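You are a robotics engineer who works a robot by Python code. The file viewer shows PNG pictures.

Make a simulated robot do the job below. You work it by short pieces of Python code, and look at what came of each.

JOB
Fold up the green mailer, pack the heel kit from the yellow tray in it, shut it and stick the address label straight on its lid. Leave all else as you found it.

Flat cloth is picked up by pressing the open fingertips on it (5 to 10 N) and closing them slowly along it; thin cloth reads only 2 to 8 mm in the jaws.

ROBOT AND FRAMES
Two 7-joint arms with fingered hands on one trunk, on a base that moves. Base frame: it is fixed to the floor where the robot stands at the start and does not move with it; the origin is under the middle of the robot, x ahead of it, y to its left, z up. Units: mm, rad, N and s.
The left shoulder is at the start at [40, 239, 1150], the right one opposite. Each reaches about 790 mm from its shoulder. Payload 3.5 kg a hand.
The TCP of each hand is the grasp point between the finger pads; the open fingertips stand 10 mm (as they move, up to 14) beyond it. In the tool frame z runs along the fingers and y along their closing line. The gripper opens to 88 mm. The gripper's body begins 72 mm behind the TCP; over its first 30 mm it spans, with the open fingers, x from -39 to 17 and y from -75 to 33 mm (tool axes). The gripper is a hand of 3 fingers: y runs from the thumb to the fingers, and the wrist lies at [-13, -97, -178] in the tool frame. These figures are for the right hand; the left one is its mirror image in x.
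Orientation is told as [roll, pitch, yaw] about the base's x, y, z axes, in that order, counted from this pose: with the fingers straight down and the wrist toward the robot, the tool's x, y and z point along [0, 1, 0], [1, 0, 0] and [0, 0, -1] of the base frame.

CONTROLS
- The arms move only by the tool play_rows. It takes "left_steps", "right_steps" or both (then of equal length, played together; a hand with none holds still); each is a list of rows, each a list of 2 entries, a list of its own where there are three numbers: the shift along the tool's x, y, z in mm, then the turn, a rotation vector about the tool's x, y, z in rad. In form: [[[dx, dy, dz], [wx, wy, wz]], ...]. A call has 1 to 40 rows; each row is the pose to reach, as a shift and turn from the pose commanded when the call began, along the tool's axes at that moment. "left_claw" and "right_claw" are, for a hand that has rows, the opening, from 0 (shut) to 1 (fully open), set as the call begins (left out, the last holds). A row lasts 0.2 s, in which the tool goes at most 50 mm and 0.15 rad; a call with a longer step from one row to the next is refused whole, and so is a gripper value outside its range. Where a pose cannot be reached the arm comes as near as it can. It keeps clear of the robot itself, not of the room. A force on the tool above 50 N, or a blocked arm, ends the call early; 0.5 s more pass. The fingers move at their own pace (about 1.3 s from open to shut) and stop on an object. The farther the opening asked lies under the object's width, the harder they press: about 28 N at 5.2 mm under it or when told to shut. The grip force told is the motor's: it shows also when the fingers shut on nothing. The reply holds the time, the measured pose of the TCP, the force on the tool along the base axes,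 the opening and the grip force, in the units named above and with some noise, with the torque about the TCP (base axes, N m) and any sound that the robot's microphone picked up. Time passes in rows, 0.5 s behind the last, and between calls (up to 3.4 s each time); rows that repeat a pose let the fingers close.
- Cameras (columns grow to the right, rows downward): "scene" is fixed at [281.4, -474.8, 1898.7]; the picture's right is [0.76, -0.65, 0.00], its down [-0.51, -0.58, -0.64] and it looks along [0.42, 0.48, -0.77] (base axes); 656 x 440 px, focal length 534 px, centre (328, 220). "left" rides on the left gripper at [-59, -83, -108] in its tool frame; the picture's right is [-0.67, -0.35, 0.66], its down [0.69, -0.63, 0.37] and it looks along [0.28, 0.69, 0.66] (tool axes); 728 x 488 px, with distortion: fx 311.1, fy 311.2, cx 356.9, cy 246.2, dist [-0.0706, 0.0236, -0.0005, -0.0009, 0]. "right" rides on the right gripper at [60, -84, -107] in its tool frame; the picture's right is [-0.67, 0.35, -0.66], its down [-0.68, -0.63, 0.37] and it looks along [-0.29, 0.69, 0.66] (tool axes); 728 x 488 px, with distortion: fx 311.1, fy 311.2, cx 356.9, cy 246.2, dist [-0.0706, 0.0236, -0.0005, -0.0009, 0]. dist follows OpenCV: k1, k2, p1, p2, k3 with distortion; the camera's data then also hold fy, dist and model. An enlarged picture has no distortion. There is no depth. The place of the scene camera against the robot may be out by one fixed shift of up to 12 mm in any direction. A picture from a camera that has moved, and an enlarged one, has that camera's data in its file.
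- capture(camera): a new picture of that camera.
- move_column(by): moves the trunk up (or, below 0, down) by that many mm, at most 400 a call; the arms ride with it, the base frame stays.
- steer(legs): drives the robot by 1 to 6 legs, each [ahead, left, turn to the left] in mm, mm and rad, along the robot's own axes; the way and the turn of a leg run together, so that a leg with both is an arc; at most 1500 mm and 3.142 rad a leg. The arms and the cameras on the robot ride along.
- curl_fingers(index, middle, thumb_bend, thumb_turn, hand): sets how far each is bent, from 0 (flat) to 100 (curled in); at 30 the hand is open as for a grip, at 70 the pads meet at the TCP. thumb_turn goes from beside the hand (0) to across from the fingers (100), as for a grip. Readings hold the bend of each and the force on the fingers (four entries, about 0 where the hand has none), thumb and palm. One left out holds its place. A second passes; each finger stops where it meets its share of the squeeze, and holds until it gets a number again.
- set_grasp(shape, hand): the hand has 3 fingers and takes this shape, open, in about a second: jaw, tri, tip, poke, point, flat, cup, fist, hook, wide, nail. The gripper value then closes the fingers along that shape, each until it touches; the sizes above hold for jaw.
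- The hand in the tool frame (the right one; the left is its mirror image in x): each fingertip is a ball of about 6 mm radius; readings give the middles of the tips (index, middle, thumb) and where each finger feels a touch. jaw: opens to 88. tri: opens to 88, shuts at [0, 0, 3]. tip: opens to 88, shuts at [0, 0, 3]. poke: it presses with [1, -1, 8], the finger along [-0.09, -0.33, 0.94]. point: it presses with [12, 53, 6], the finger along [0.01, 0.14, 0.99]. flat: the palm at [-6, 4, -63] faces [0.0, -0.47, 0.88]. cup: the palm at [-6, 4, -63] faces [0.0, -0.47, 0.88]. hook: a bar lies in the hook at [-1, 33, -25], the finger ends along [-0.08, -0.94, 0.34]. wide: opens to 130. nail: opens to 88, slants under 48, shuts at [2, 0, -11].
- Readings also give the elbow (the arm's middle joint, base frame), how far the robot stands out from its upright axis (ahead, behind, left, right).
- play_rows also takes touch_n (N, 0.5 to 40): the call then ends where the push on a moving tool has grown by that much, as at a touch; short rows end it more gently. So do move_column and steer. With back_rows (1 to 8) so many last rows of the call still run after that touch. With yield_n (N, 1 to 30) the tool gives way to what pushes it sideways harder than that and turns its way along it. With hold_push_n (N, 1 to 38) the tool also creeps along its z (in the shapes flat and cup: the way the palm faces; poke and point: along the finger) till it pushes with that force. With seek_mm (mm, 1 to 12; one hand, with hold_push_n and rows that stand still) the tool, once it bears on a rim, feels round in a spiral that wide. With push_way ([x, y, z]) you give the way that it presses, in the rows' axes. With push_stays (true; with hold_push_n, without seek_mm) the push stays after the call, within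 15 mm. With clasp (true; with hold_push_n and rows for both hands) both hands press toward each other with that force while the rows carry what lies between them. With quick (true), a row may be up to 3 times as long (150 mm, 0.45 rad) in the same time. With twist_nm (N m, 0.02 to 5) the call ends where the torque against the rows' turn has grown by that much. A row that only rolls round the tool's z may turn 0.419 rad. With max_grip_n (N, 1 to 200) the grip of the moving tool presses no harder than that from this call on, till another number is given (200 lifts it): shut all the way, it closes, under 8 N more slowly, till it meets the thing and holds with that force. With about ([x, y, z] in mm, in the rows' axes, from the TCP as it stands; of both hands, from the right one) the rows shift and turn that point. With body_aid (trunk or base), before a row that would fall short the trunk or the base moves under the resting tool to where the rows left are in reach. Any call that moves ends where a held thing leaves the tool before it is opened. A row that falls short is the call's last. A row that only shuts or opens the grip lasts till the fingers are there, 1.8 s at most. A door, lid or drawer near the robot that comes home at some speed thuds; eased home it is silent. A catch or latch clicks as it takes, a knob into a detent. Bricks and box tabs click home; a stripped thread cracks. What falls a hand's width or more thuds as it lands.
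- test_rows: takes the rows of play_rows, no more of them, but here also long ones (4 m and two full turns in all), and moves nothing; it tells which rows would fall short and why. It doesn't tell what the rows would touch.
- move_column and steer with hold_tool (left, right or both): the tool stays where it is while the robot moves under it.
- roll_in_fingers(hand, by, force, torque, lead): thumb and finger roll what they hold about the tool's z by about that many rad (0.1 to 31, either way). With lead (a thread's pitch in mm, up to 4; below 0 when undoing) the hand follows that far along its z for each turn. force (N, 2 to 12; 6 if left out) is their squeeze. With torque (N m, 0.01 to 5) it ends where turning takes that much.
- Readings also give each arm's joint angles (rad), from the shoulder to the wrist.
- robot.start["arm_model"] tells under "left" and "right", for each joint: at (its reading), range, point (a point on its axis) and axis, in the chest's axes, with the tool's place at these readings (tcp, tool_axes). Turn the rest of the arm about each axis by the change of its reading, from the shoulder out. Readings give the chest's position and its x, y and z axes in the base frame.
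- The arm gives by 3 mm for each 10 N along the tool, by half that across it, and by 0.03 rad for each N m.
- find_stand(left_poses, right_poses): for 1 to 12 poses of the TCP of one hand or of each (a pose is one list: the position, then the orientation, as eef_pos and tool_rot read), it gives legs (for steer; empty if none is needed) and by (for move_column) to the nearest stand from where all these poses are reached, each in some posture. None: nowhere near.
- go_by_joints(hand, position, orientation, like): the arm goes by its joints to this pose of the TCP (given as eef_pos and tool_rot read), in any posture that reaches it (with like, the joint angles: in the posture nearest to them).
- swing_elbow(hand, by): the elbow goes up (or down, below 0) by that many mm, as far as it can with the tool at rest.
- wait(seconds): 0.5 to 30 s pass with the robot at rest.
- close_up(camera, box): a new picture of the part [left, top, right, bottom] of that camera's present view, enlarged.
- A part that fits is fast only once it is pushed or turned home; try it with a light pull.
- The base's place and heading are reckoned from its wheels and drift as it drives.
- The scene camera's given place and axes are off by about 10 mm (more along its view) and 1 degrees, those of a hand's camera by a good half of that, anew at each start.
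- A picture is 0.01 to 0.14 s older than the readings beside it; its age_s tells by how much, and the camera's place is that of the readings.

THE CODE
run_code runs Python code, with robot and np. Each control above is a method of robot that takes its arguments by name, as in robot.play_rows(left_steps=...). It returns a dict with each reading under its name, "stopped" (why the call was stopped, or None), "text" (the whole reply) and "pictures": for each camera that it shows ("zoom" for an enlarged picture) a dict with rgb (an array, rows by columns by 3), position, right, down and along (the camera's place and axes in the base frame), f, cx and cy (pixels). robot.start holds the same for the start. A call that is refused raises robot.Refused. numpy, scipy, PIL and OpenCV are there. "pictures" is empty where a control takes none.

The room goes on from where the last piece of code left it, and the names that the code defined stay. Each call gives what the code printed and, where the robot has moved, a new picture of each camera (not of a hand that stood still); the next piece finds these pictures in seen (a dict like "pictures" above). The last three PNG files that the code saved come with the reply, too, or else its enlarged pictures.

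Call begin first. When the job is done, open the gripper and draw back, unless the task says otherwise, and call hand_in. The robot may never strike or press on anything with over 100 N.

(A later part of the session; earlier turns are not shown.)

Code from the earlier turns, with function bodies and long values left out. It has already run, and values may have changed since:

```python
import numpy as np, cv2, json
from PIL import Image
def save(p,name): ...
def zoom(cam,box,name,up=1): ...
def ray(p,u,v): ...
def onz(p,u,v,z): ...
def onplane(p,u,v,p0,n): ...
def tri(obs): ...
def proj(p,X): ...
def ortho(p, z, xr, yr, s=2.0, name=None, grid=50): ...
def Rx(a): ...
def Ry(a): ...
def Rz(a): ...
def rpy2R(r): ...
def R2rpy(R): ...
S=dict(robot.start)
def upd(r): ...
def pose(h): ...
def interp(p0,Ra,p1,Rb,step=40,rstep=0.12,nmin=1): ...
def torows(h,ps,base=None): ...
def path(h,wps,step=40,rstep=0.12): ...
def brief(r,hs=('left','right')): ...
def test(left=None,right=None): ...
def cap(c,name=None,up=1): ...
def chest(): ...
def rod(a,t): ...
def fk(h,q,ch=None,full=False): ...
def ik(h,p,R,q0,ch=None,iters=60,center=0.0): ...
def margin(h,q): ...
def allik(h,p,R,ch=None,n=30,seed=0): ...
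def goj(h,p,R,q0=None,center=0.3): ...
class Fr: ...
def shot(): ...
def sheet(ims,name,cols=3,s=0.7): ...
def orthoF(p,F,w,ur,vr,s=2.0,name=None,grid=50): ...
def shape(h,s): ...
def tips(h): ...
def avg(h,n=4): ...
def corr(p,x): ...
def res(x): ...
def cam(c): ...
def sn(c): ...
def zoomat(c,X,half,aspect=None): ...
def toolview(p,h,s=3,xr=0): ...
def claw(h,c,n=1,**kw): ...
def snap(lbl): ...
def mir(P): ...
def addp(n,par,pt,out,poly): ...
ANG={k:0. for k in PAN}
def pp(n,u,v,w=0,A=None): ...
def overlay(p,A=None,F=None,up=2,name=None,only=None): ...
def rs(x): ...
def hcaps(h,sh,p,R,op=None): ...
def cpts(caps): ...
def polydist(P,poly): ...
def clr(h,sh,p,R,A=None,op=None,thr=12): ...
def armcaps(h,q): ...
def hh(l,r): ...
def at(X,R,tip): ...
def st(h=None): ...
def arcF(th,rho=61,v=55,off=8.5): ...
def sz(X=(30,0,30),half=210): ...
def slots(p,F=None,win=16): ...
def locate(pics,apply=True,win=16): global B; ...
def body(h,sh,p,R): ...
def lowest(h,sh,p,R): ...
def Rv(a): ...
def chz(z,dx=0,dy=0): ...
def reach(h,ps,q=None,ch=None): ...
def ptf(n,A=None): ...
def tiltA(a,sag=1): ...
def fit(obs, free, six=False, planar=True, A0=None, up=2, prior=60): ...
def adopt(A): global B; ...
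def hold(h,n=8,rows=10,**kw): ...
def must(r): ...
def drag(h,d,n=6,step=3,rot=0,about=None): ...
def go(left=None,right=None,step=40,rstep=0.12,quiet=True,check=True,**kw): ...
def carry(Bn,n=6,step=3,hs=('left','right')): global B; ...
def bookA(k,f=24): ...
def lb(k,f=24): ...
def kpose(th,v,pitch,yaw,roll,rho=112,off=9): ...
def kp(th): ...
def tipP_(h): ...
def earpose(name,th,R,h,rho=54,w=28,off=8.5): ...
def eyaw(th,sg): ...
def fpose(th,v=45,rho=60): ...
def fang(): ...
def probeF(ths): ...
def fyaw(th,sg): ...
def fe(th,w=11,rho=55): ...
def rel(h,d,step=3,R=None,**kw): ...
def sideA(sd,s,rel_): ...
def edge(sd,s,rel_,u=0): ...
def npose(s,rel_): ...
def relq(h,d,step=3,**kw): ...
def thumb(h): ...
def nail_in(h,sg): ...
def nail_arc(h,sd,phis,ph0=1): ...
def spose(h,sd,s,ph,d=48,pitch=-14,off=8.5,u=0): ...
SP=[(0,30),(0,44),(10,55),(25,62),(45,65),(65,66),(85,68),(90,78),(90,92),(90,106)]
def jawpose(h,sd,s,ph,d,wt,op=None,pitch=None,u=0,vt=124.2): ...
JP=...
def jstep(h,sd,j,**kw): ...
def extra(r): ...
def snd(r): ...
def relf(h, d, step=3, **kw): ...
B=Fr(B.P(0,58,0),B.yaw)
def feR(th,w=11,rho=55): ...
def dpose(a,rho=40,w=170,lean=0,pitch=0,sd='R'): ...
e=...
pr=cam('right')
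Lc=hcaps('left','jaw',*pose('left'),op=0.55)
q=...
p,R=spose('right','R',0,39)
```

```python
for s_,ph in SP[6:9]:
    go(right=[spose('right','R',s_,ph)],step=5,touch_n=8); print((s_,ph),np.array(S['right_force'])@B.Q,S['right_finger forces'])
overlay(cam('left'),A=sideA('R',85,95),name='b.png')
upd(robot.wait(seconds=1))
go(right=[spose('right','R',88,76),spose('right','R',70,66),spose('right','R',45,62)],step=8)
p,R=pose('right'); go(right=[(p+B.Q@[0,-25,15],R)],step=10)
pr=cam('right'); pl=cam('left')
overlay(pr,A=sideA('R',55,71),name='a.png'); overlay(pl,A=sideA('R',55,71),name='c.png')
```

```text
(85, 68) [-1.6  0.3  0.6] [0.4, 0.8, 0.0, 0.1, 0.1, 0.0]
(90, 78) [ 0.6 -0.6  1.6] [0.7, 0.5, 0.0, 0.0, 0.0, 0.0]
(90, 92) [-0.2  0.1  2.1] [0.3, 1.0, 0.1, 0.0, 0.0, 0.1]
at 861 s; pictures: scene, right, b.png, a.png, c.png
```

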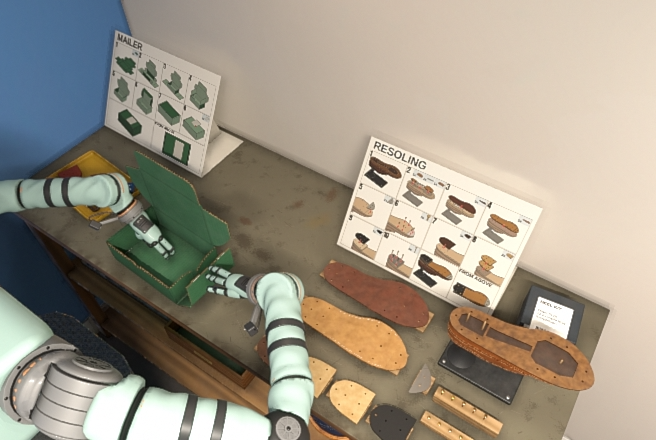

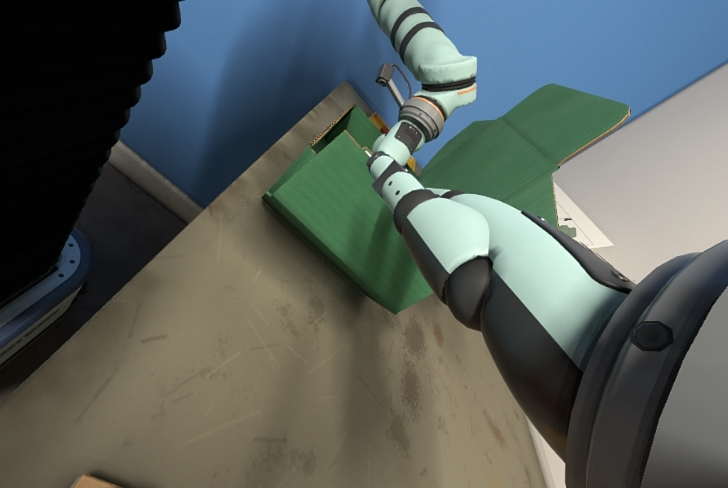

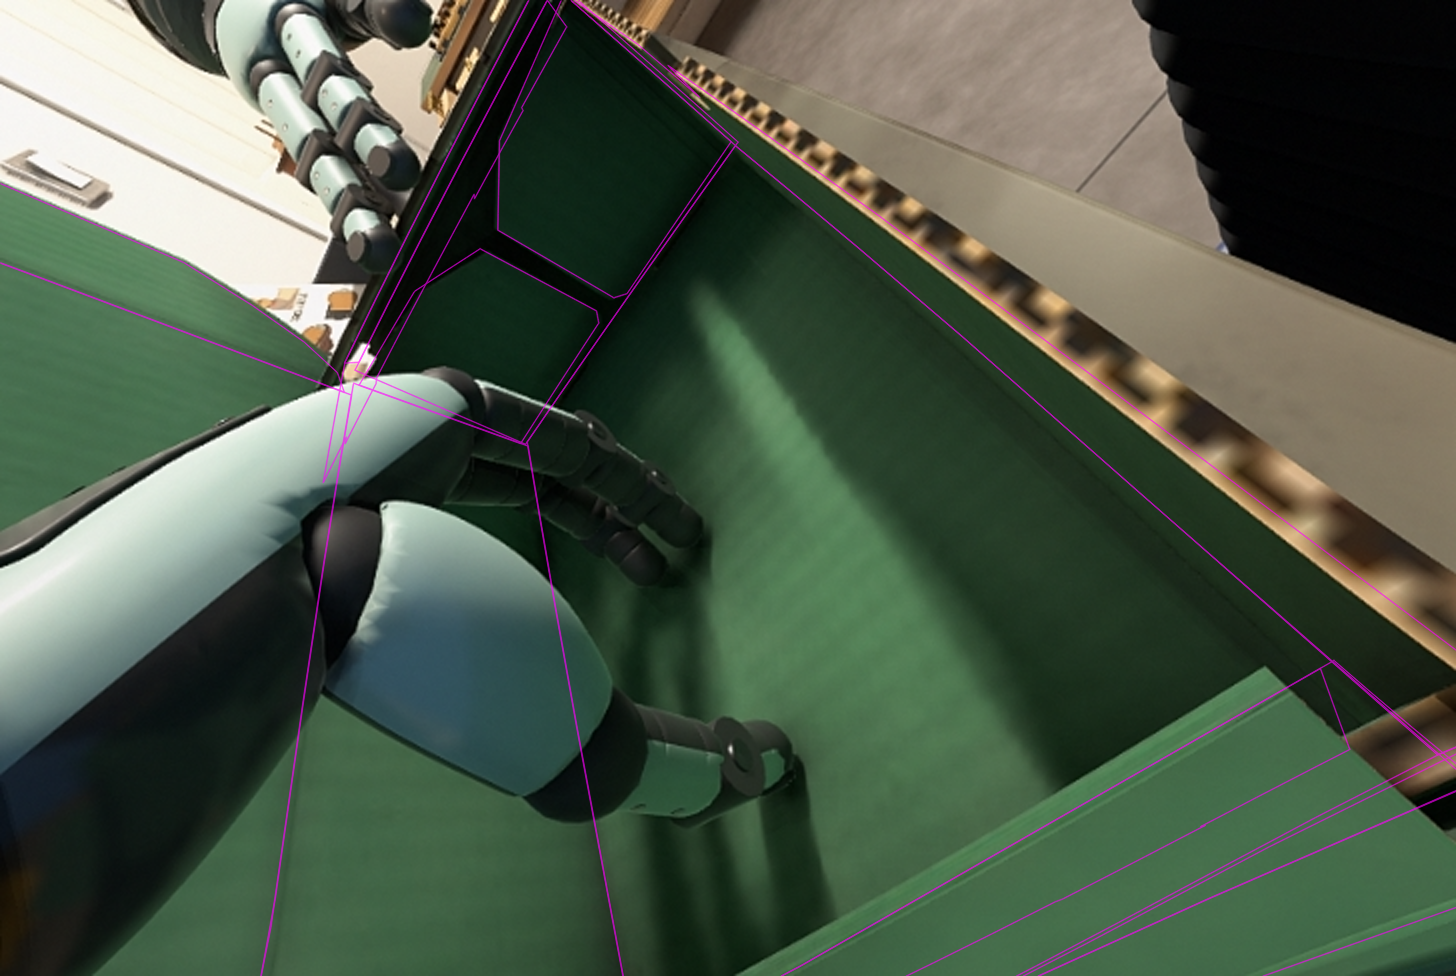

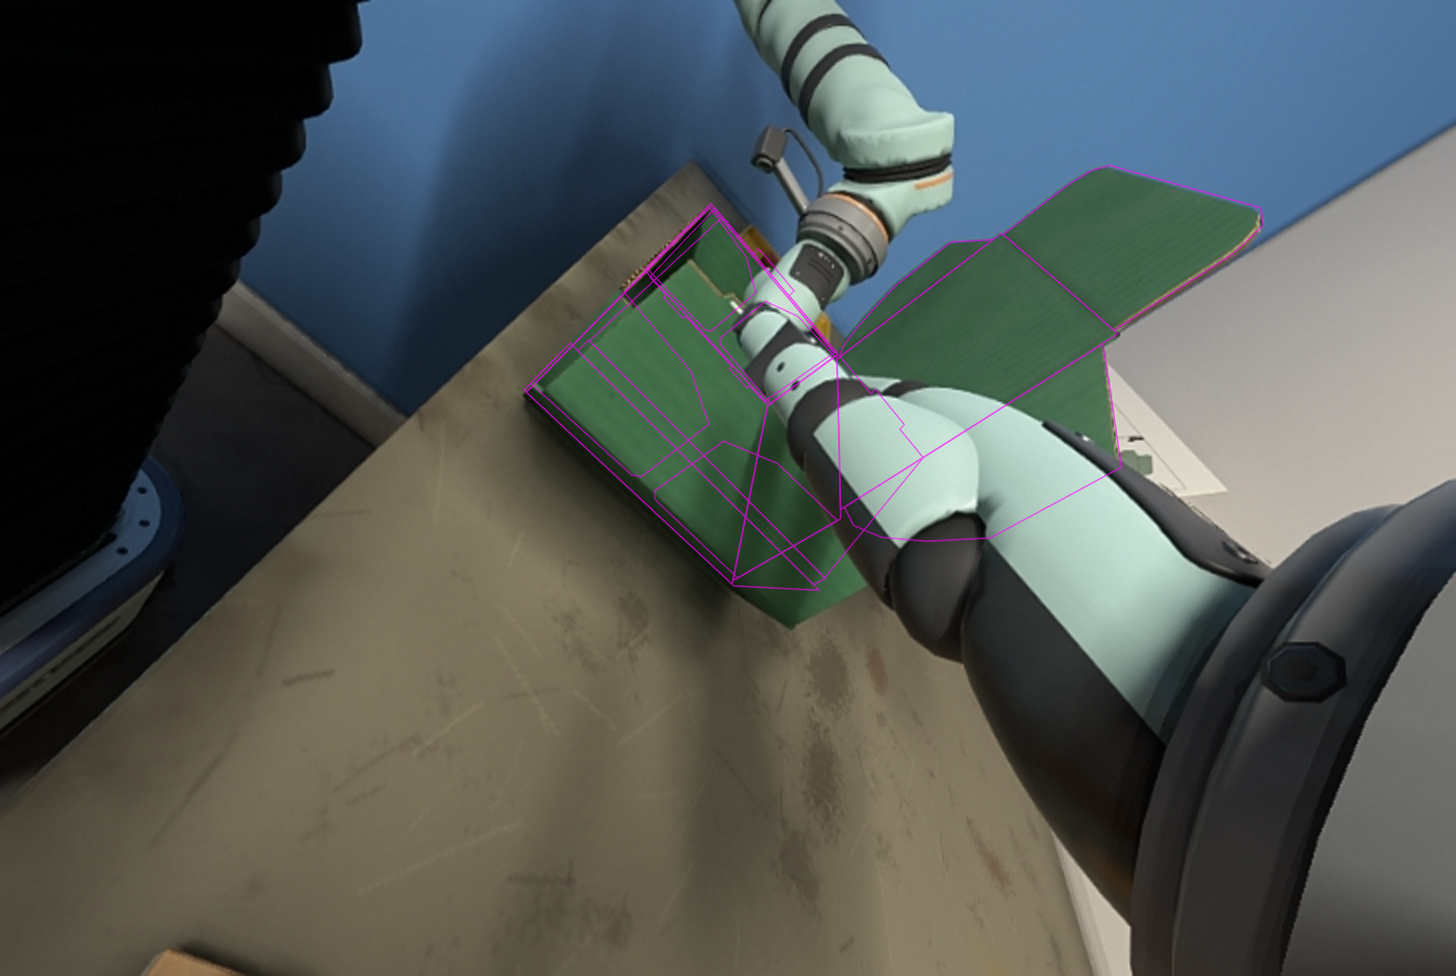

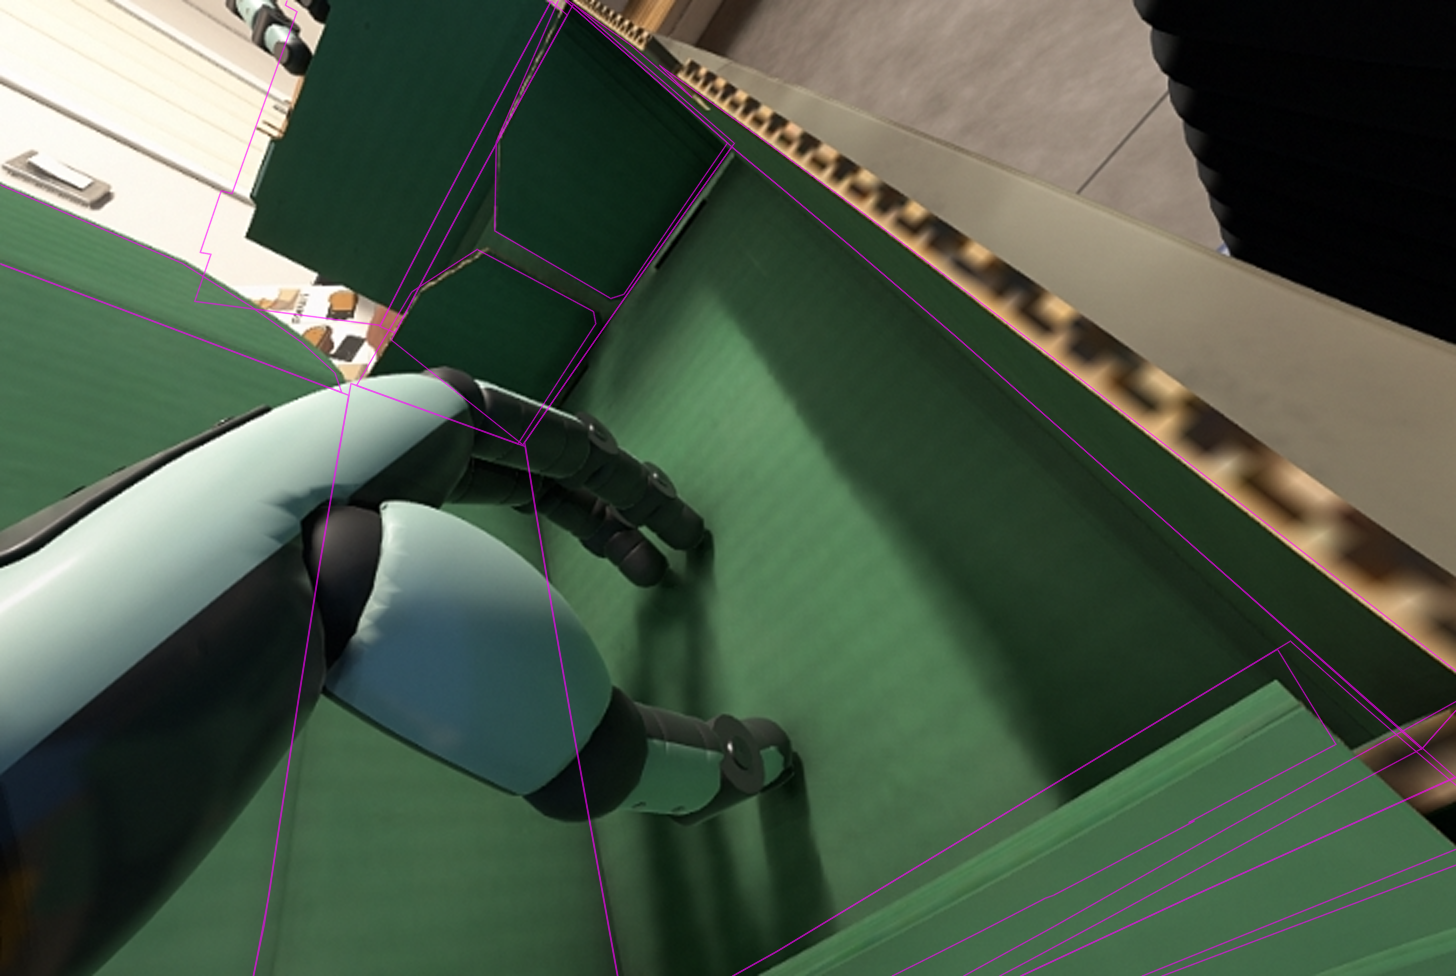

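```python
A=fit([(pl,'IR',(68.5,-266.5),(246,236)),(pr,'IR',(-68.5,-266.5),(691,260)),(pr,'SR',(75.5,-188.5),(792,628)),(pr,'SR',(-75.5,-188.5),(528,402))],['SR','TR','IR'],planar=False,A0=sideA('R',42,70))
q=np.array(S['right_joint angles']); Lc=hcaps('left','jaw',*pose('left'),op=0.55)
JP2=[(34,62,46,0,0.72,-28),(42,70,46,0,0.72,-28)]+JP[1:]
for j in JP2:
    p,R,op,pit=jawpose('right','R',*j); q,ep,er=ik('right',p,R,q)
    print(j[:2],round(op,2),round(pit),B.inv(p),clr('right','jaw',p,R,A=sideA('R',*j[:2]),op=min(max(op,0),1),thr=6),lowest('right','jaw',p,R),hh(Lc,hcaps('right','jaw',p,R,op=min(max(op,0),1))),round(ep,1),q.round(2))
```

```text
base [] {'SR': 35.9, 'TR': 50.6, 'IR': 3.3} res [0.8 2.3 2.4 7.1]
(34, 62) 0.72 -28 [   0.  -216.8   78.5] {'IR': ('m2', -0.3)} ('t2', 50.4) ('palm', 'm2', 175.7) 0.0 [ 0.6  1.  -0.7  1.8  2.4 -1.1 -0.9]
(42, 70) 0.72 -28 [  -0.  -196.2   86.1] {'IR': ('m2', -0.2)} ('t2', 58.1) ('palm', 'm2', 156.4) 0.0 [ 0.7  0.9 -0.7  1.8  2.3 -1.  -0.9]
(55, 71) 0.72 -28 [   0.  -171.5   93.6] {'IR': ('m2', -0.2)} ('t2', 65.6) ('palm', 'm2', 133.7) 0.0 [ 0.7  0.9 -0.8  1.8  2.3 -1.  -0.8]
(66, 80) 0.72 -28 [   0.  -143.5   91.4] {'IR': ('m2', -0.0)} ('t2', 63.3) ('palm', 'm2', 106.0) 0.0 [ 0.8  0.9 -0.8  1.8  2.2 -0.9 -0.8]
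(78, 90) 0.72 -28 [   0.  -117.3   80.1] {'IR': ('m2', 0.1)} ('t2', 52.0) ('palm', 'm2', 77.9) 0.0 [ 0.8  0.8 -0.8  1.8  2.1 -0.9 -0.8]
(90, 92) 0.67 -31 [ -0.  -94.5  69. ] {'eKR': ('t2', 3.9), 'SR': ('t2', 0.7), 'IR': ('m2', 0.2)} ('t2', 39.0) ('palm', 'm2', 56.0) 0.0 [ 0.8  0.7 -0.8  1.7  2.1 -0.8 -0.8]
(90, 106) 0.62 -22 [ -0.  -94.3  62.5] {'eKR': ('t2', 3.7), 'SR': ('t2', 0.6), 'IR': ('i2', 0.1)} ('t2', 38.9) ('palm', 'm1', 54.3) 0.0 [ 0.9  0.7 -1.   1.7  2.  -0.8 -0.6]
(90, 120) 0.55 -16 [  0.  -95.4  55.3] {'eKR': ('t2', 3.6), 'SR': ('t2', 0.5), 'IR': ('i2', -0.1)} ('t2', 37.0) ('m0', 'm1', 53.8) 0.0 [ 1.   0.8 -1.   1.7  1.9 -0.9 -0.5]
(90, 135) 0.47 -9 [  0.  -97.7  48. ] {'eKR': ('t2', 3.5), 'SR': ('t2', 0.4), 'TR': ('t0', 4.0), 'IR': ('i2', -0.3)} ('t2', 35.9) ('m0', 'm1', 54.5) 0.0 [ 1.1  0.7 -1.1  1.7  1.8 -0.9 -0.3]
(90, 150) 0.38 -3 [  -0.  -101.3   41.1] {'eKR': ('t1', 3.4), 'SR': ('t1', 0.3), 'TR': ('t0', 1.2), 'IR': ('i2', -0.5)} ('t2', 34.1) ('m0', 'm1', 58.5) 0.0 [ 1.1  0.7 -1.2  1.7  1.8 -1.  -0.2]
(90, 162) 0.28 0 [   0.  -105.2   35.9] {'eKR': ('t2', 3.5), 'SR': ('t0', 0.2), 'TR': ('t0', 1.0), 'IR': ('i2', -0.7)} ('m2', 29.1) ('m0', 'm0', 61.6) 0.0 [ 1.1  0.7 -1.2  1.7  1.7 -1.  -0.2]
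(90, 172) 0.2 2 [   0.  -108.8   32.5] {'eKR': ('t2', 3.5), 'SR': ('t2', 0.5), 'TR': ('t0', 1.6), 'IR': ('i2', -0.9)} ('m2', 24.3) ('m0', 'm0', 65.5) 0.0 [ 1.1  0.7 -1.2  1.7  1.7 -1.  -0.2]
(90, 180) 0.13 2 [  -0.  -111.9   30.5] {'eFR': ('i2', 2.7), 'eKR': ('t2', 3.6), 'SR': ('t2', 0.6), 'TR': ('t0', 3.0), 'IR': ('i2', -0.9)} ('m2', 21.7) ('m0', 'm0', 69.3) 0.0 [ 1.1  0.7 -1.2  1.7  1.7 -1.  -0.2]
at 861 s; pictures: none, as the robot has not moved
```

```python
p,R=pose('right'); go(right=[(p+B.Q@[0,-15,20],R)],step=15)
shape('right','jaw'); claw('right',0.72,n=2,max_grip_n=8)
p,R,op,pit=jawpose('right','R',34,52,46,0,0.72,-28)
go(right=[(p+B.Q@[0,-25,10],R)],step=12,touch_n=4); go(right=[(p,R)],step=6,touch_n=5)
for j in [(44,62,46,0,0.72,-28)]+JP[1:7]: jstep('right','R',j)
overlay(cam('right'),A=sideA('R',90,120),name='a.png'); overlay(cam('left'),A=sideA('R',90,120),name='b.png')
```

```text
right jaw [[5.5, 48.8, 1.6], [-8.9, 51.9, 2.2], [10.1, -42.1, 3.2]] [31.0, 29.0, 33.0, 86.0]
(44, 62) op 0.72 63.2 [0.2, 0.0, 0.0, 0.1, 0.0, 0.0] [ 0.4 -0.5  0.6] [[-164.6, 102.8], [-233.2, 69.4]]
(55, 71) op 0.72 63.5 [0.5, 0.0, 0.0, 0.1, 0.1, 0.0] [ 0.1 -0.6  0.2] [[-138.7, 106.5], [-207.1, 72.9]]
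(66, 80) op 0.72 63.5 [0.1, 0.7, 0.0, 0.1, 0.0, 0.0] [-0.2 -0.9  0.7] [[-107.6, 104.8], [-176.0, 71.1]]
(78, 90) op 0.72 63.7 [0.1, 1.2, 0.0, 0.0, 0.0, 0.0] [ 0.2 -0.4  1.5] [[-83.3, 94.1], [-151.6, 60.2]]
(90, 92) op 0.67 60.1 [0.1, 0.9, 0.0, 0.0, 0.0, 0.0] [ 0.1 -0.1  1. ] [[-61.5, 84.1], [-125.6, 47.9]]
(90, 106) op 0.62 51.0 [1.0, 0.8, 0.1, 0.0, 3.1, 0.1] [-1.  -1.1  2.1] [[-64.2, 70.8], [-122.8, 47.8]]
(90, 120) op 0.55 45.6 [1.1, 1.0, 0.0, 0.0, 3.0, 0.0] [ 1.6 -1.5  3.7] [[-66.8, 59.9], [-121.0, 44.7]]
at 878 s; pictures: scene, right, a.png, b.png
```

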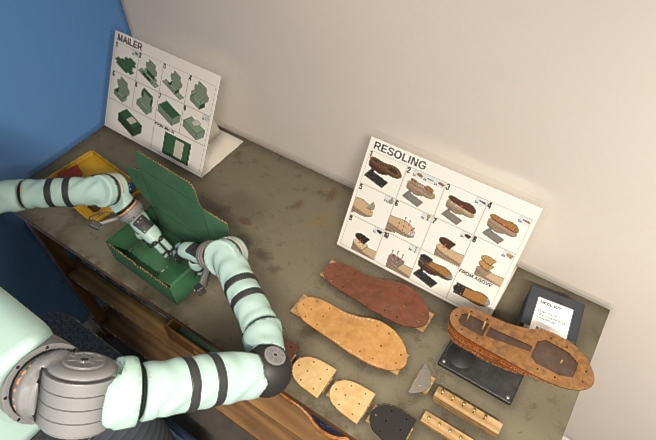

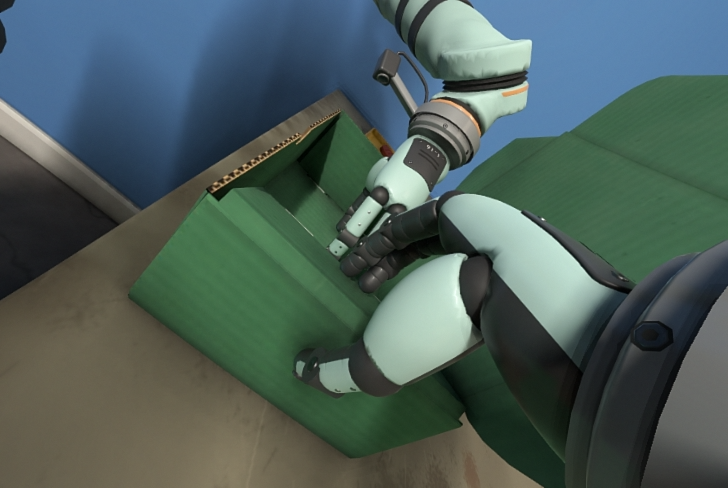

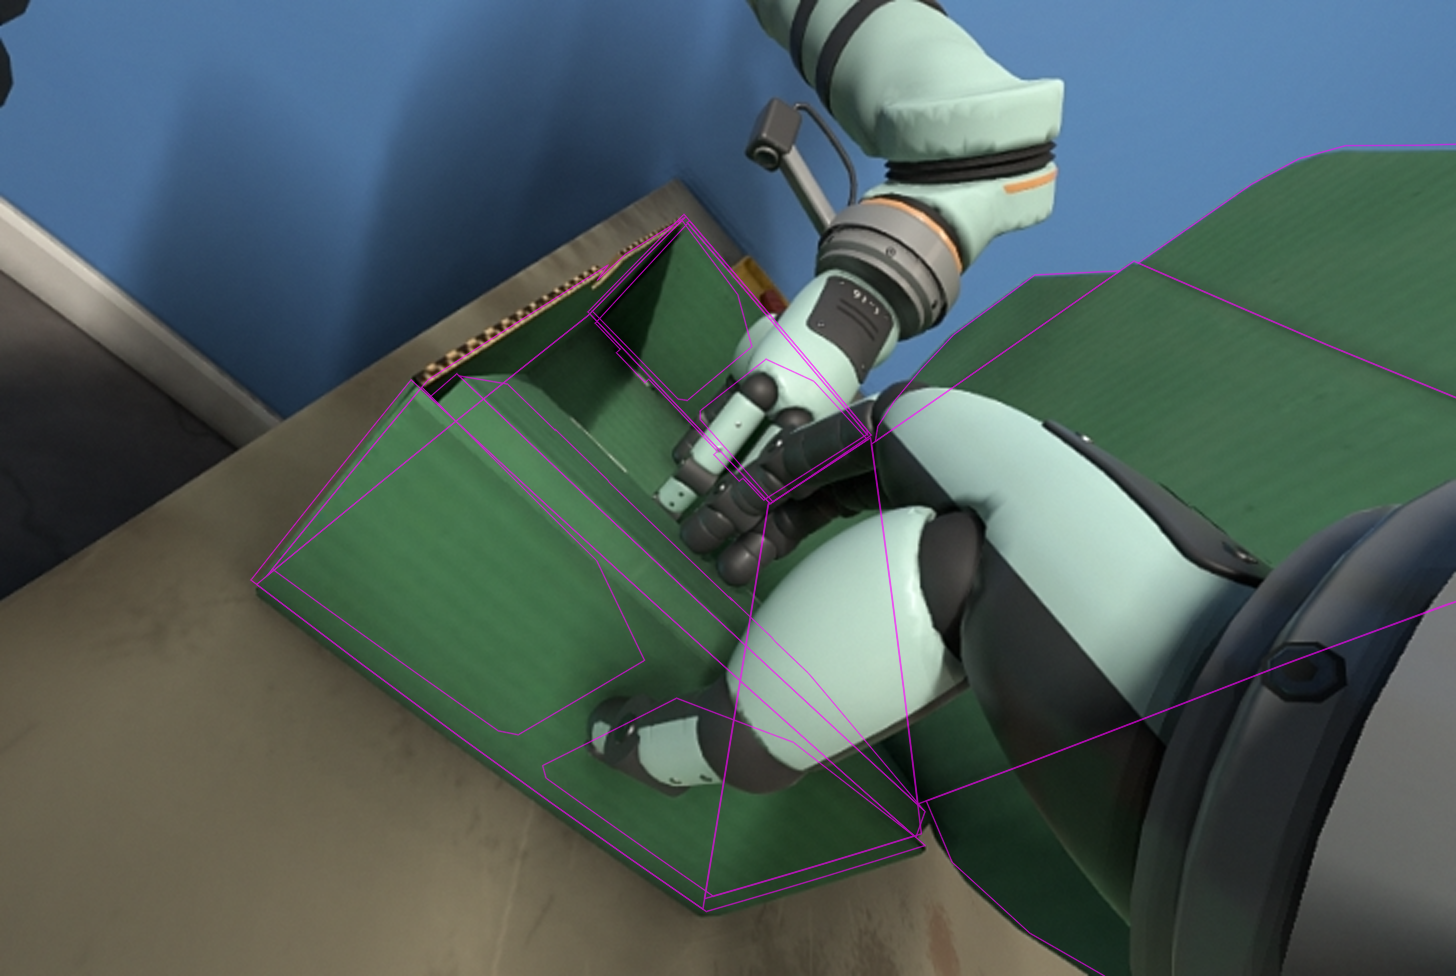

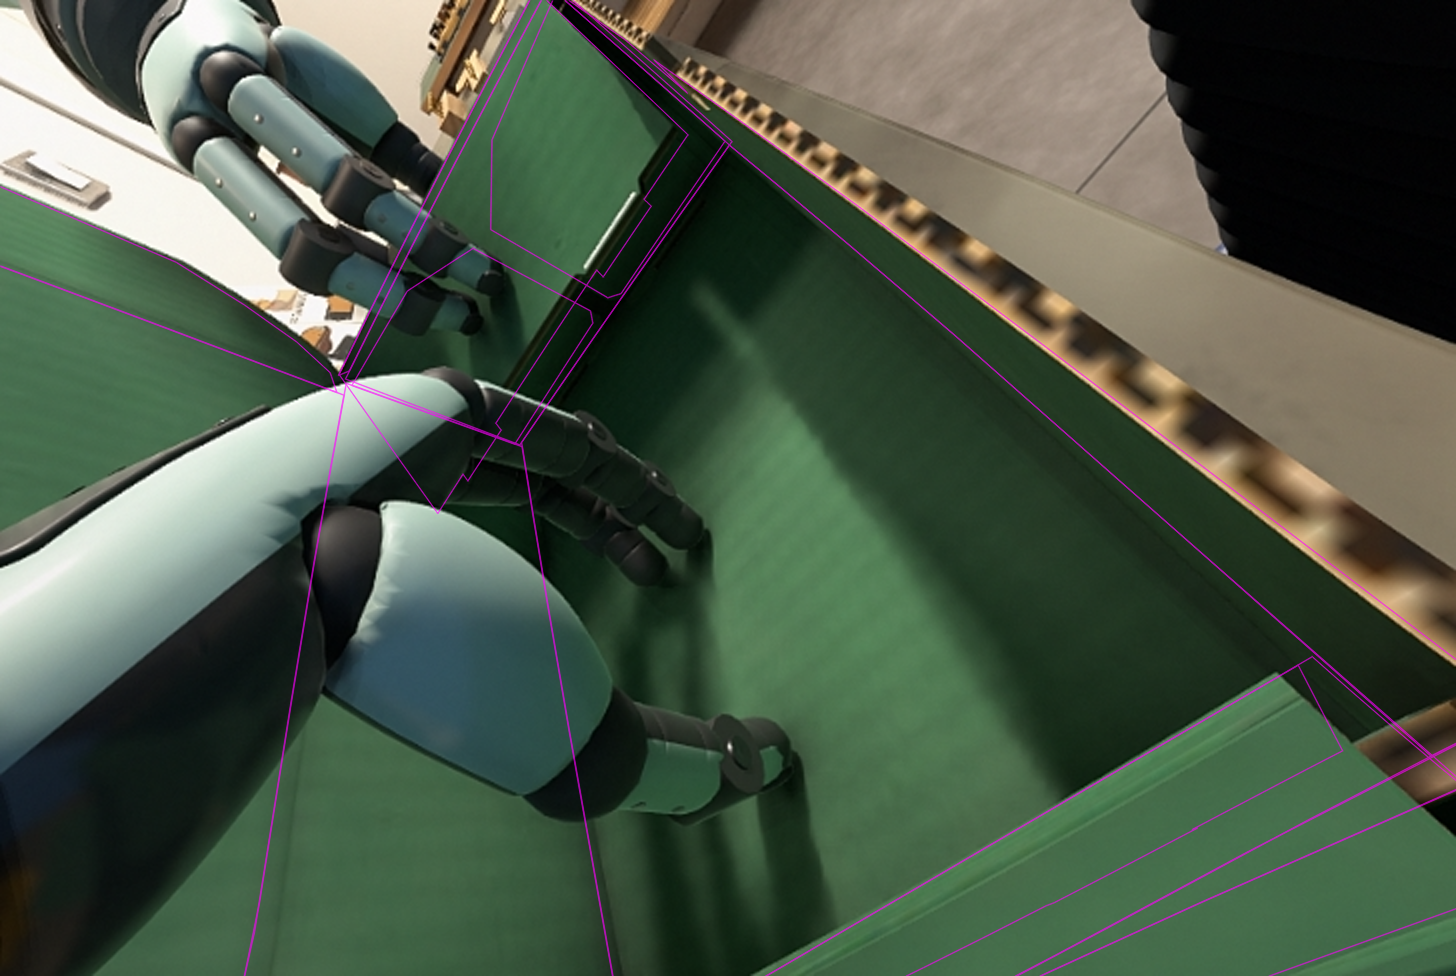

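```python
for j in JP[7:]: 
    r=jstep('right','R',j)
ANG.update(SR=90,TR=90,IR=90,eFR=90,eKR=90)
Image.fromarray(zoomat('left',B.P(-20,-108,10),50)['rgb']).save('a.png'); overlay(cam('right'),name='b.png')
```

```text
(90, 135) op 0.47 38.7 [1.5, 0.5, 0.0, 0.0, 4.8, 0.0] [-1.7 -3.3  3.4] [[-71.9, 48.9], [-121.0, 42.4]]
(90, 150) op 0.38 31.9 [1.7, 0.5, 0.0, 0.0, 4.7, 0.0] [-1.1 -2.2  2.6] [[-82.9, 38.9], [-123.0, 38.2]]
(90, 162) op 0.28 27.6 [1.9, 0.3, 0.0, 0.1, 5.9, 0.0] [-1.  -4.5  5.3] [[-87.3, 35.7], [-121.1, 36.4]]
(90, 172) op 0.2 20.9 [1.8, 0.4, 0.0, 0.0, 5.2, 0.0] [-0.6 -3.4  4.9] [[-92.8, 29.9], [-121.0, 31.6]]
(90, 180) op 0.13 16.0 [2.3, 1.6, 0.0, 0.0, 4.3, 0.0] [ 1.7 -0.5  3.3] [[-100.3, 26.7], [-121.7, 29.2]]
at 883 s; pictures: scene, right, a.png, b.png
```

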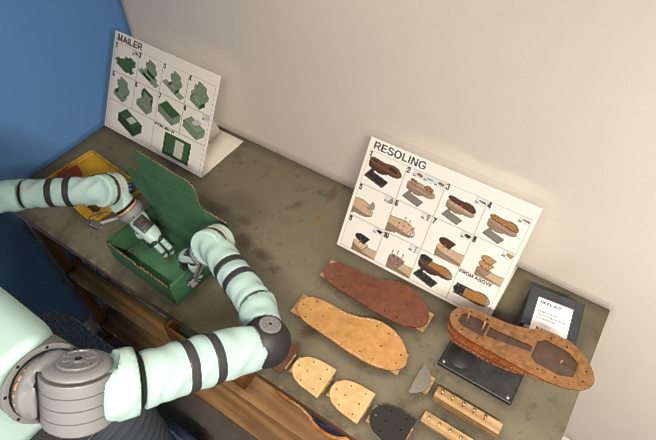

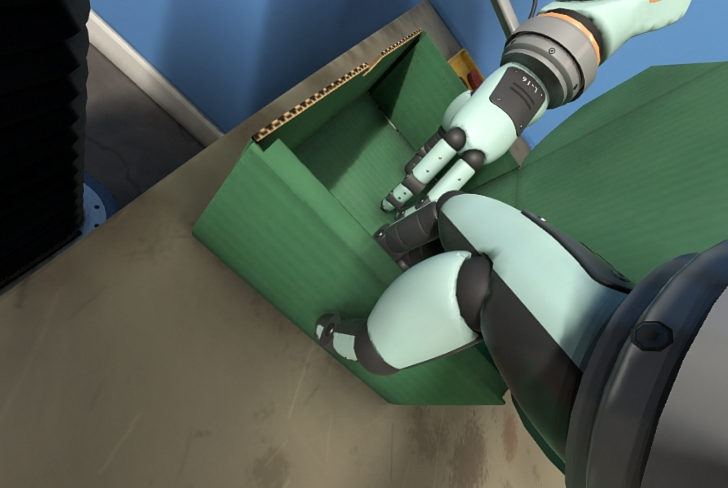

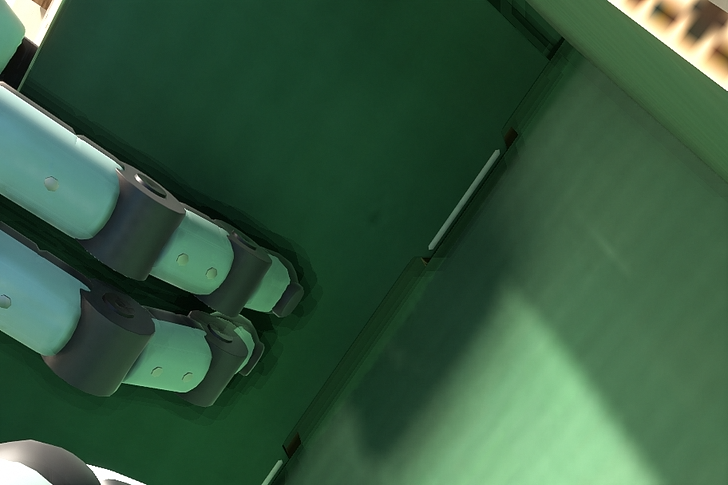

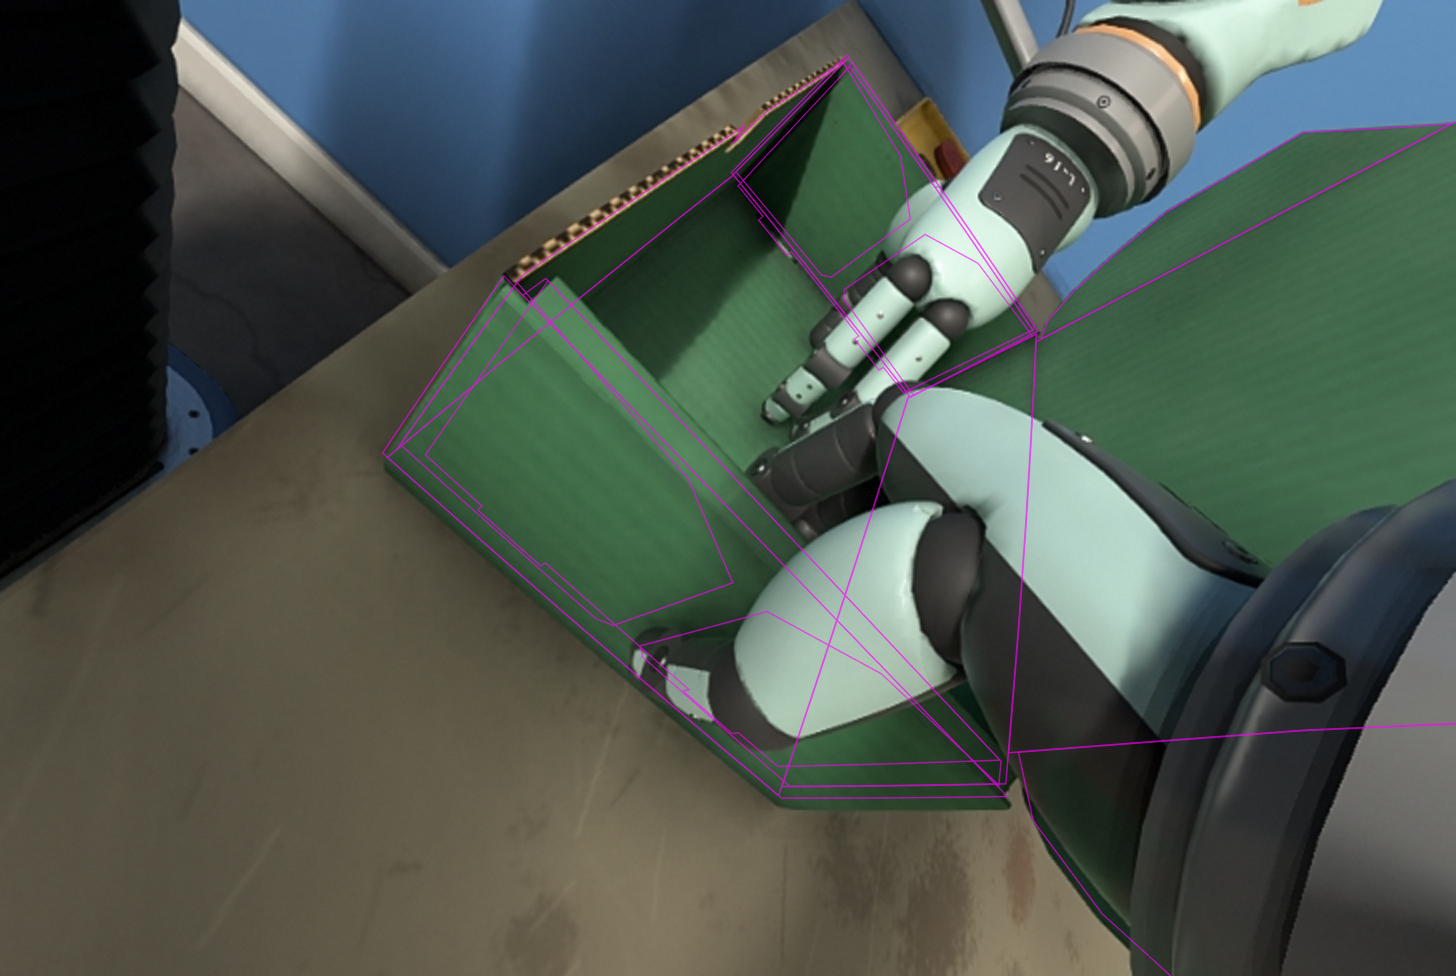

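```python
r=claw('right',0,n=6,max_grip_n=10); print(snd(r),S['right_opening']); st('right')
z0=zoomat('left',B.P(-30,-108,3),25)
if not r.get('heard'):
    r=claw('right',0,n=5,max_grip_n=16); print(snd(r),S['right_opening']); st('right')
z1=zoomat('left',B.P(-30,-108,3),25)
Image.fromarray(np.vstack([z0['rgb'],z1['rgb']])).save('a.png')
```

```text
13.4
right B: [  -1.  -112.8   29. ] rpy [-0.1  2.7 90.1] tips [[-4.3, -103.8, 26.5], [7.8, -102.7, 26.2], [-1.3, -122.0, 28.8]] F [ 1.2 -1.8  2.2] ff [3.3, 2.6, 0.1, 0.1, 7.9, 0.0]
 11.8
right B: [  -0.6 -112.8   28.6] rpy [-0.1  2.7 90.1] tips [[-4.8, -103.6, 26.1], [8.6, -103.6, 27.0], [-0.7, -121.3, 28.4]] F [ 0.4 -1.8  2.6] ff [5.5, 4.1, 0.0, 0.1, 12.5, 0.0]
at 886 s; pictures: scene, a.png
```

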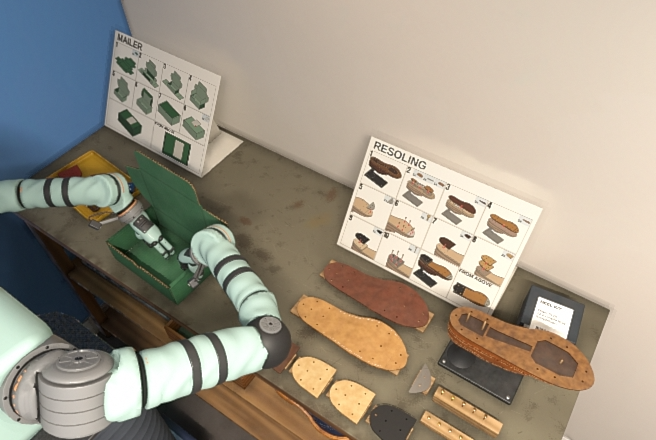

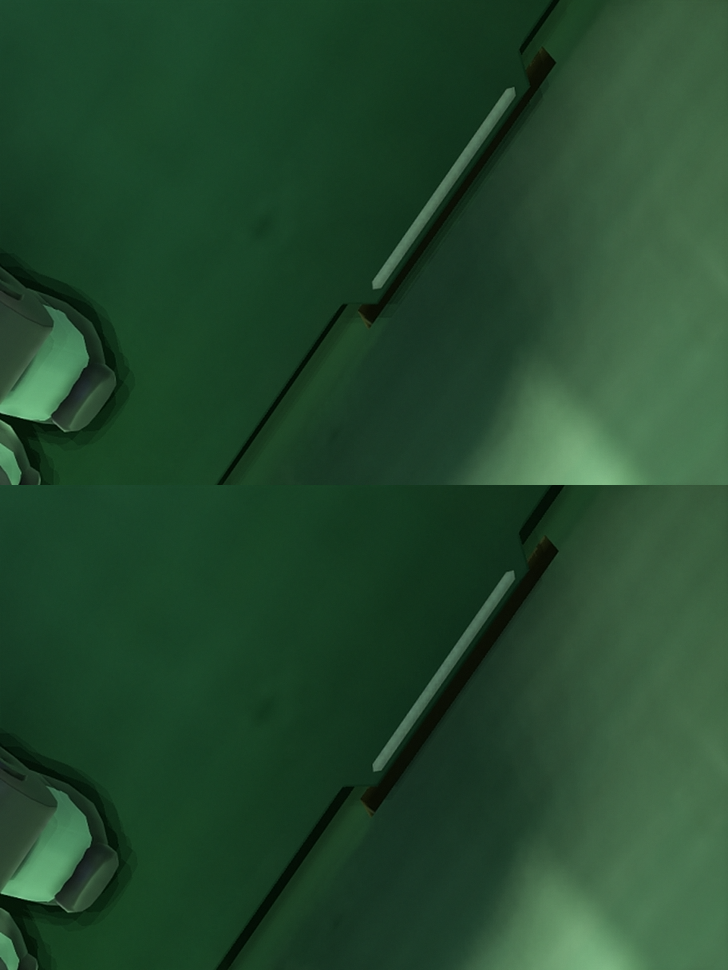

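```python
r=claw('right',0,n=2,max_grip_n=10)
for i in range(6):
    r=relf('right',[0,0,-3],3)
    if B.inv(pose('right')[0])[2]<13.5: break
st('right')
RpL=B.R(0,-15,-87); tK=np.array([-3.0,-3.8,2.4]); Rc=hcaps('right','jaw',*pose('right'),op=0.1)
p=at((-50,-109,80),RpL,tK); q,ep,er=ik('left',p,RpL,np.array(S['left_joint angles']))
print(hh(Rc,hcaps('left','poke',p,RpL)),clr('left','poke',p,RpL,thr=8),body('left','poke',p,RpL),ep,q.round(2))
```

```text
right B: [  -0.5 -111.    13.8] rpy [-0.1  2.7 90.3] tips [[-6.0, -101.9, 11.2], [8.4, -101.6, 12.5], [-1.3, -120.0, 12.8]] F [-0.  -3.1  8.5] ff [2.3, 3.4, 0.0, 0.0, 9.1, 0.1]
('palm', 'm0', 12.7) {'eFR': ('i2', 4.7), 'SR': ('i2', 0.9), 'TR': ('i2', -0.6), 'IR': ('i2', 3.3)} ('cam', 145) 3.3683243362853865e-05 [ 0.8  0.7 -0.9  1.9  1.6 -1.1 -0.2]
at 890 s; pictures: scene, right
```

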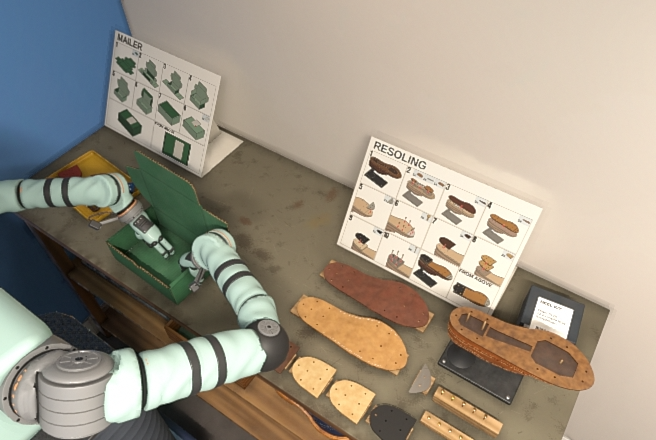

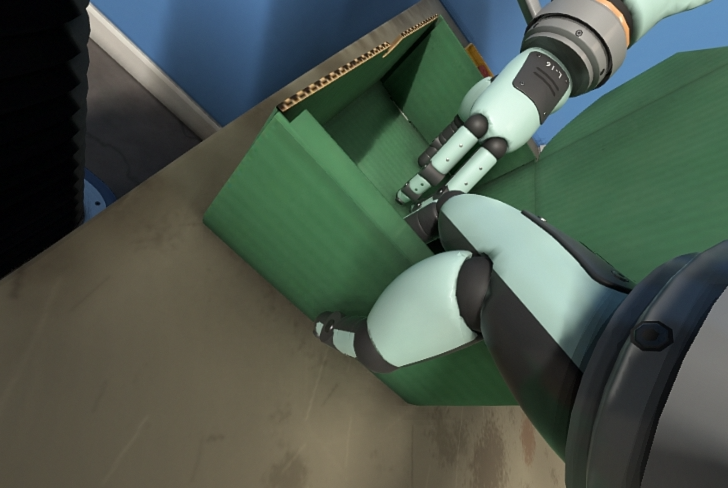

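```python
relf('left',[0,0,8],4); relf('left',[0,0,92],20)
shape('left','poke'); tK=np.array(S['left_fingertips'][0])
go(left=[(at((-50,-30,108),RpL,tK),RpL),(at((-50,-107,96),RpL,tK),RpL)],step=15)
relq('left',[0,0,-8],4)
st()
overlay(cam('right'),name='a.png'); overlay(cam('left'),name='b.png')
```

```text
left poke [[-2.4, 3.1, 3.1], [8.3, -3.0, -38.0], [-8.8, 1.5, -31.9]] [70.0, 92.0, 100.0, 93.0]
left B: [ -46.2 -101.4   91.8] rpy [ -0.2 -14.9 -86.9] tips [[-48.4, -102.2, 88.6], [-39.1, -88.1, 128.7], [-51.2, -91.5, 124.0]] F [-0.2 -1.   0.6] ff [0.0, 0.0, 0.1, 0.0, 0.0, 0.0]
right B: [  -0.3 -113.6   12.4] rpy [ 0.1  2.6 90.2] tips [[-5.4, -105.2, 10.5], [8.6, -104.2, 11.1], [-2.2, -122.0, 11.3]] F [-1.5 -1.8  6.6] ff [2.6, 4.1, 0.0, 0.0, 8.5, 0.1]
at 899 s; pictures: scene, left, a.png, b.png
```

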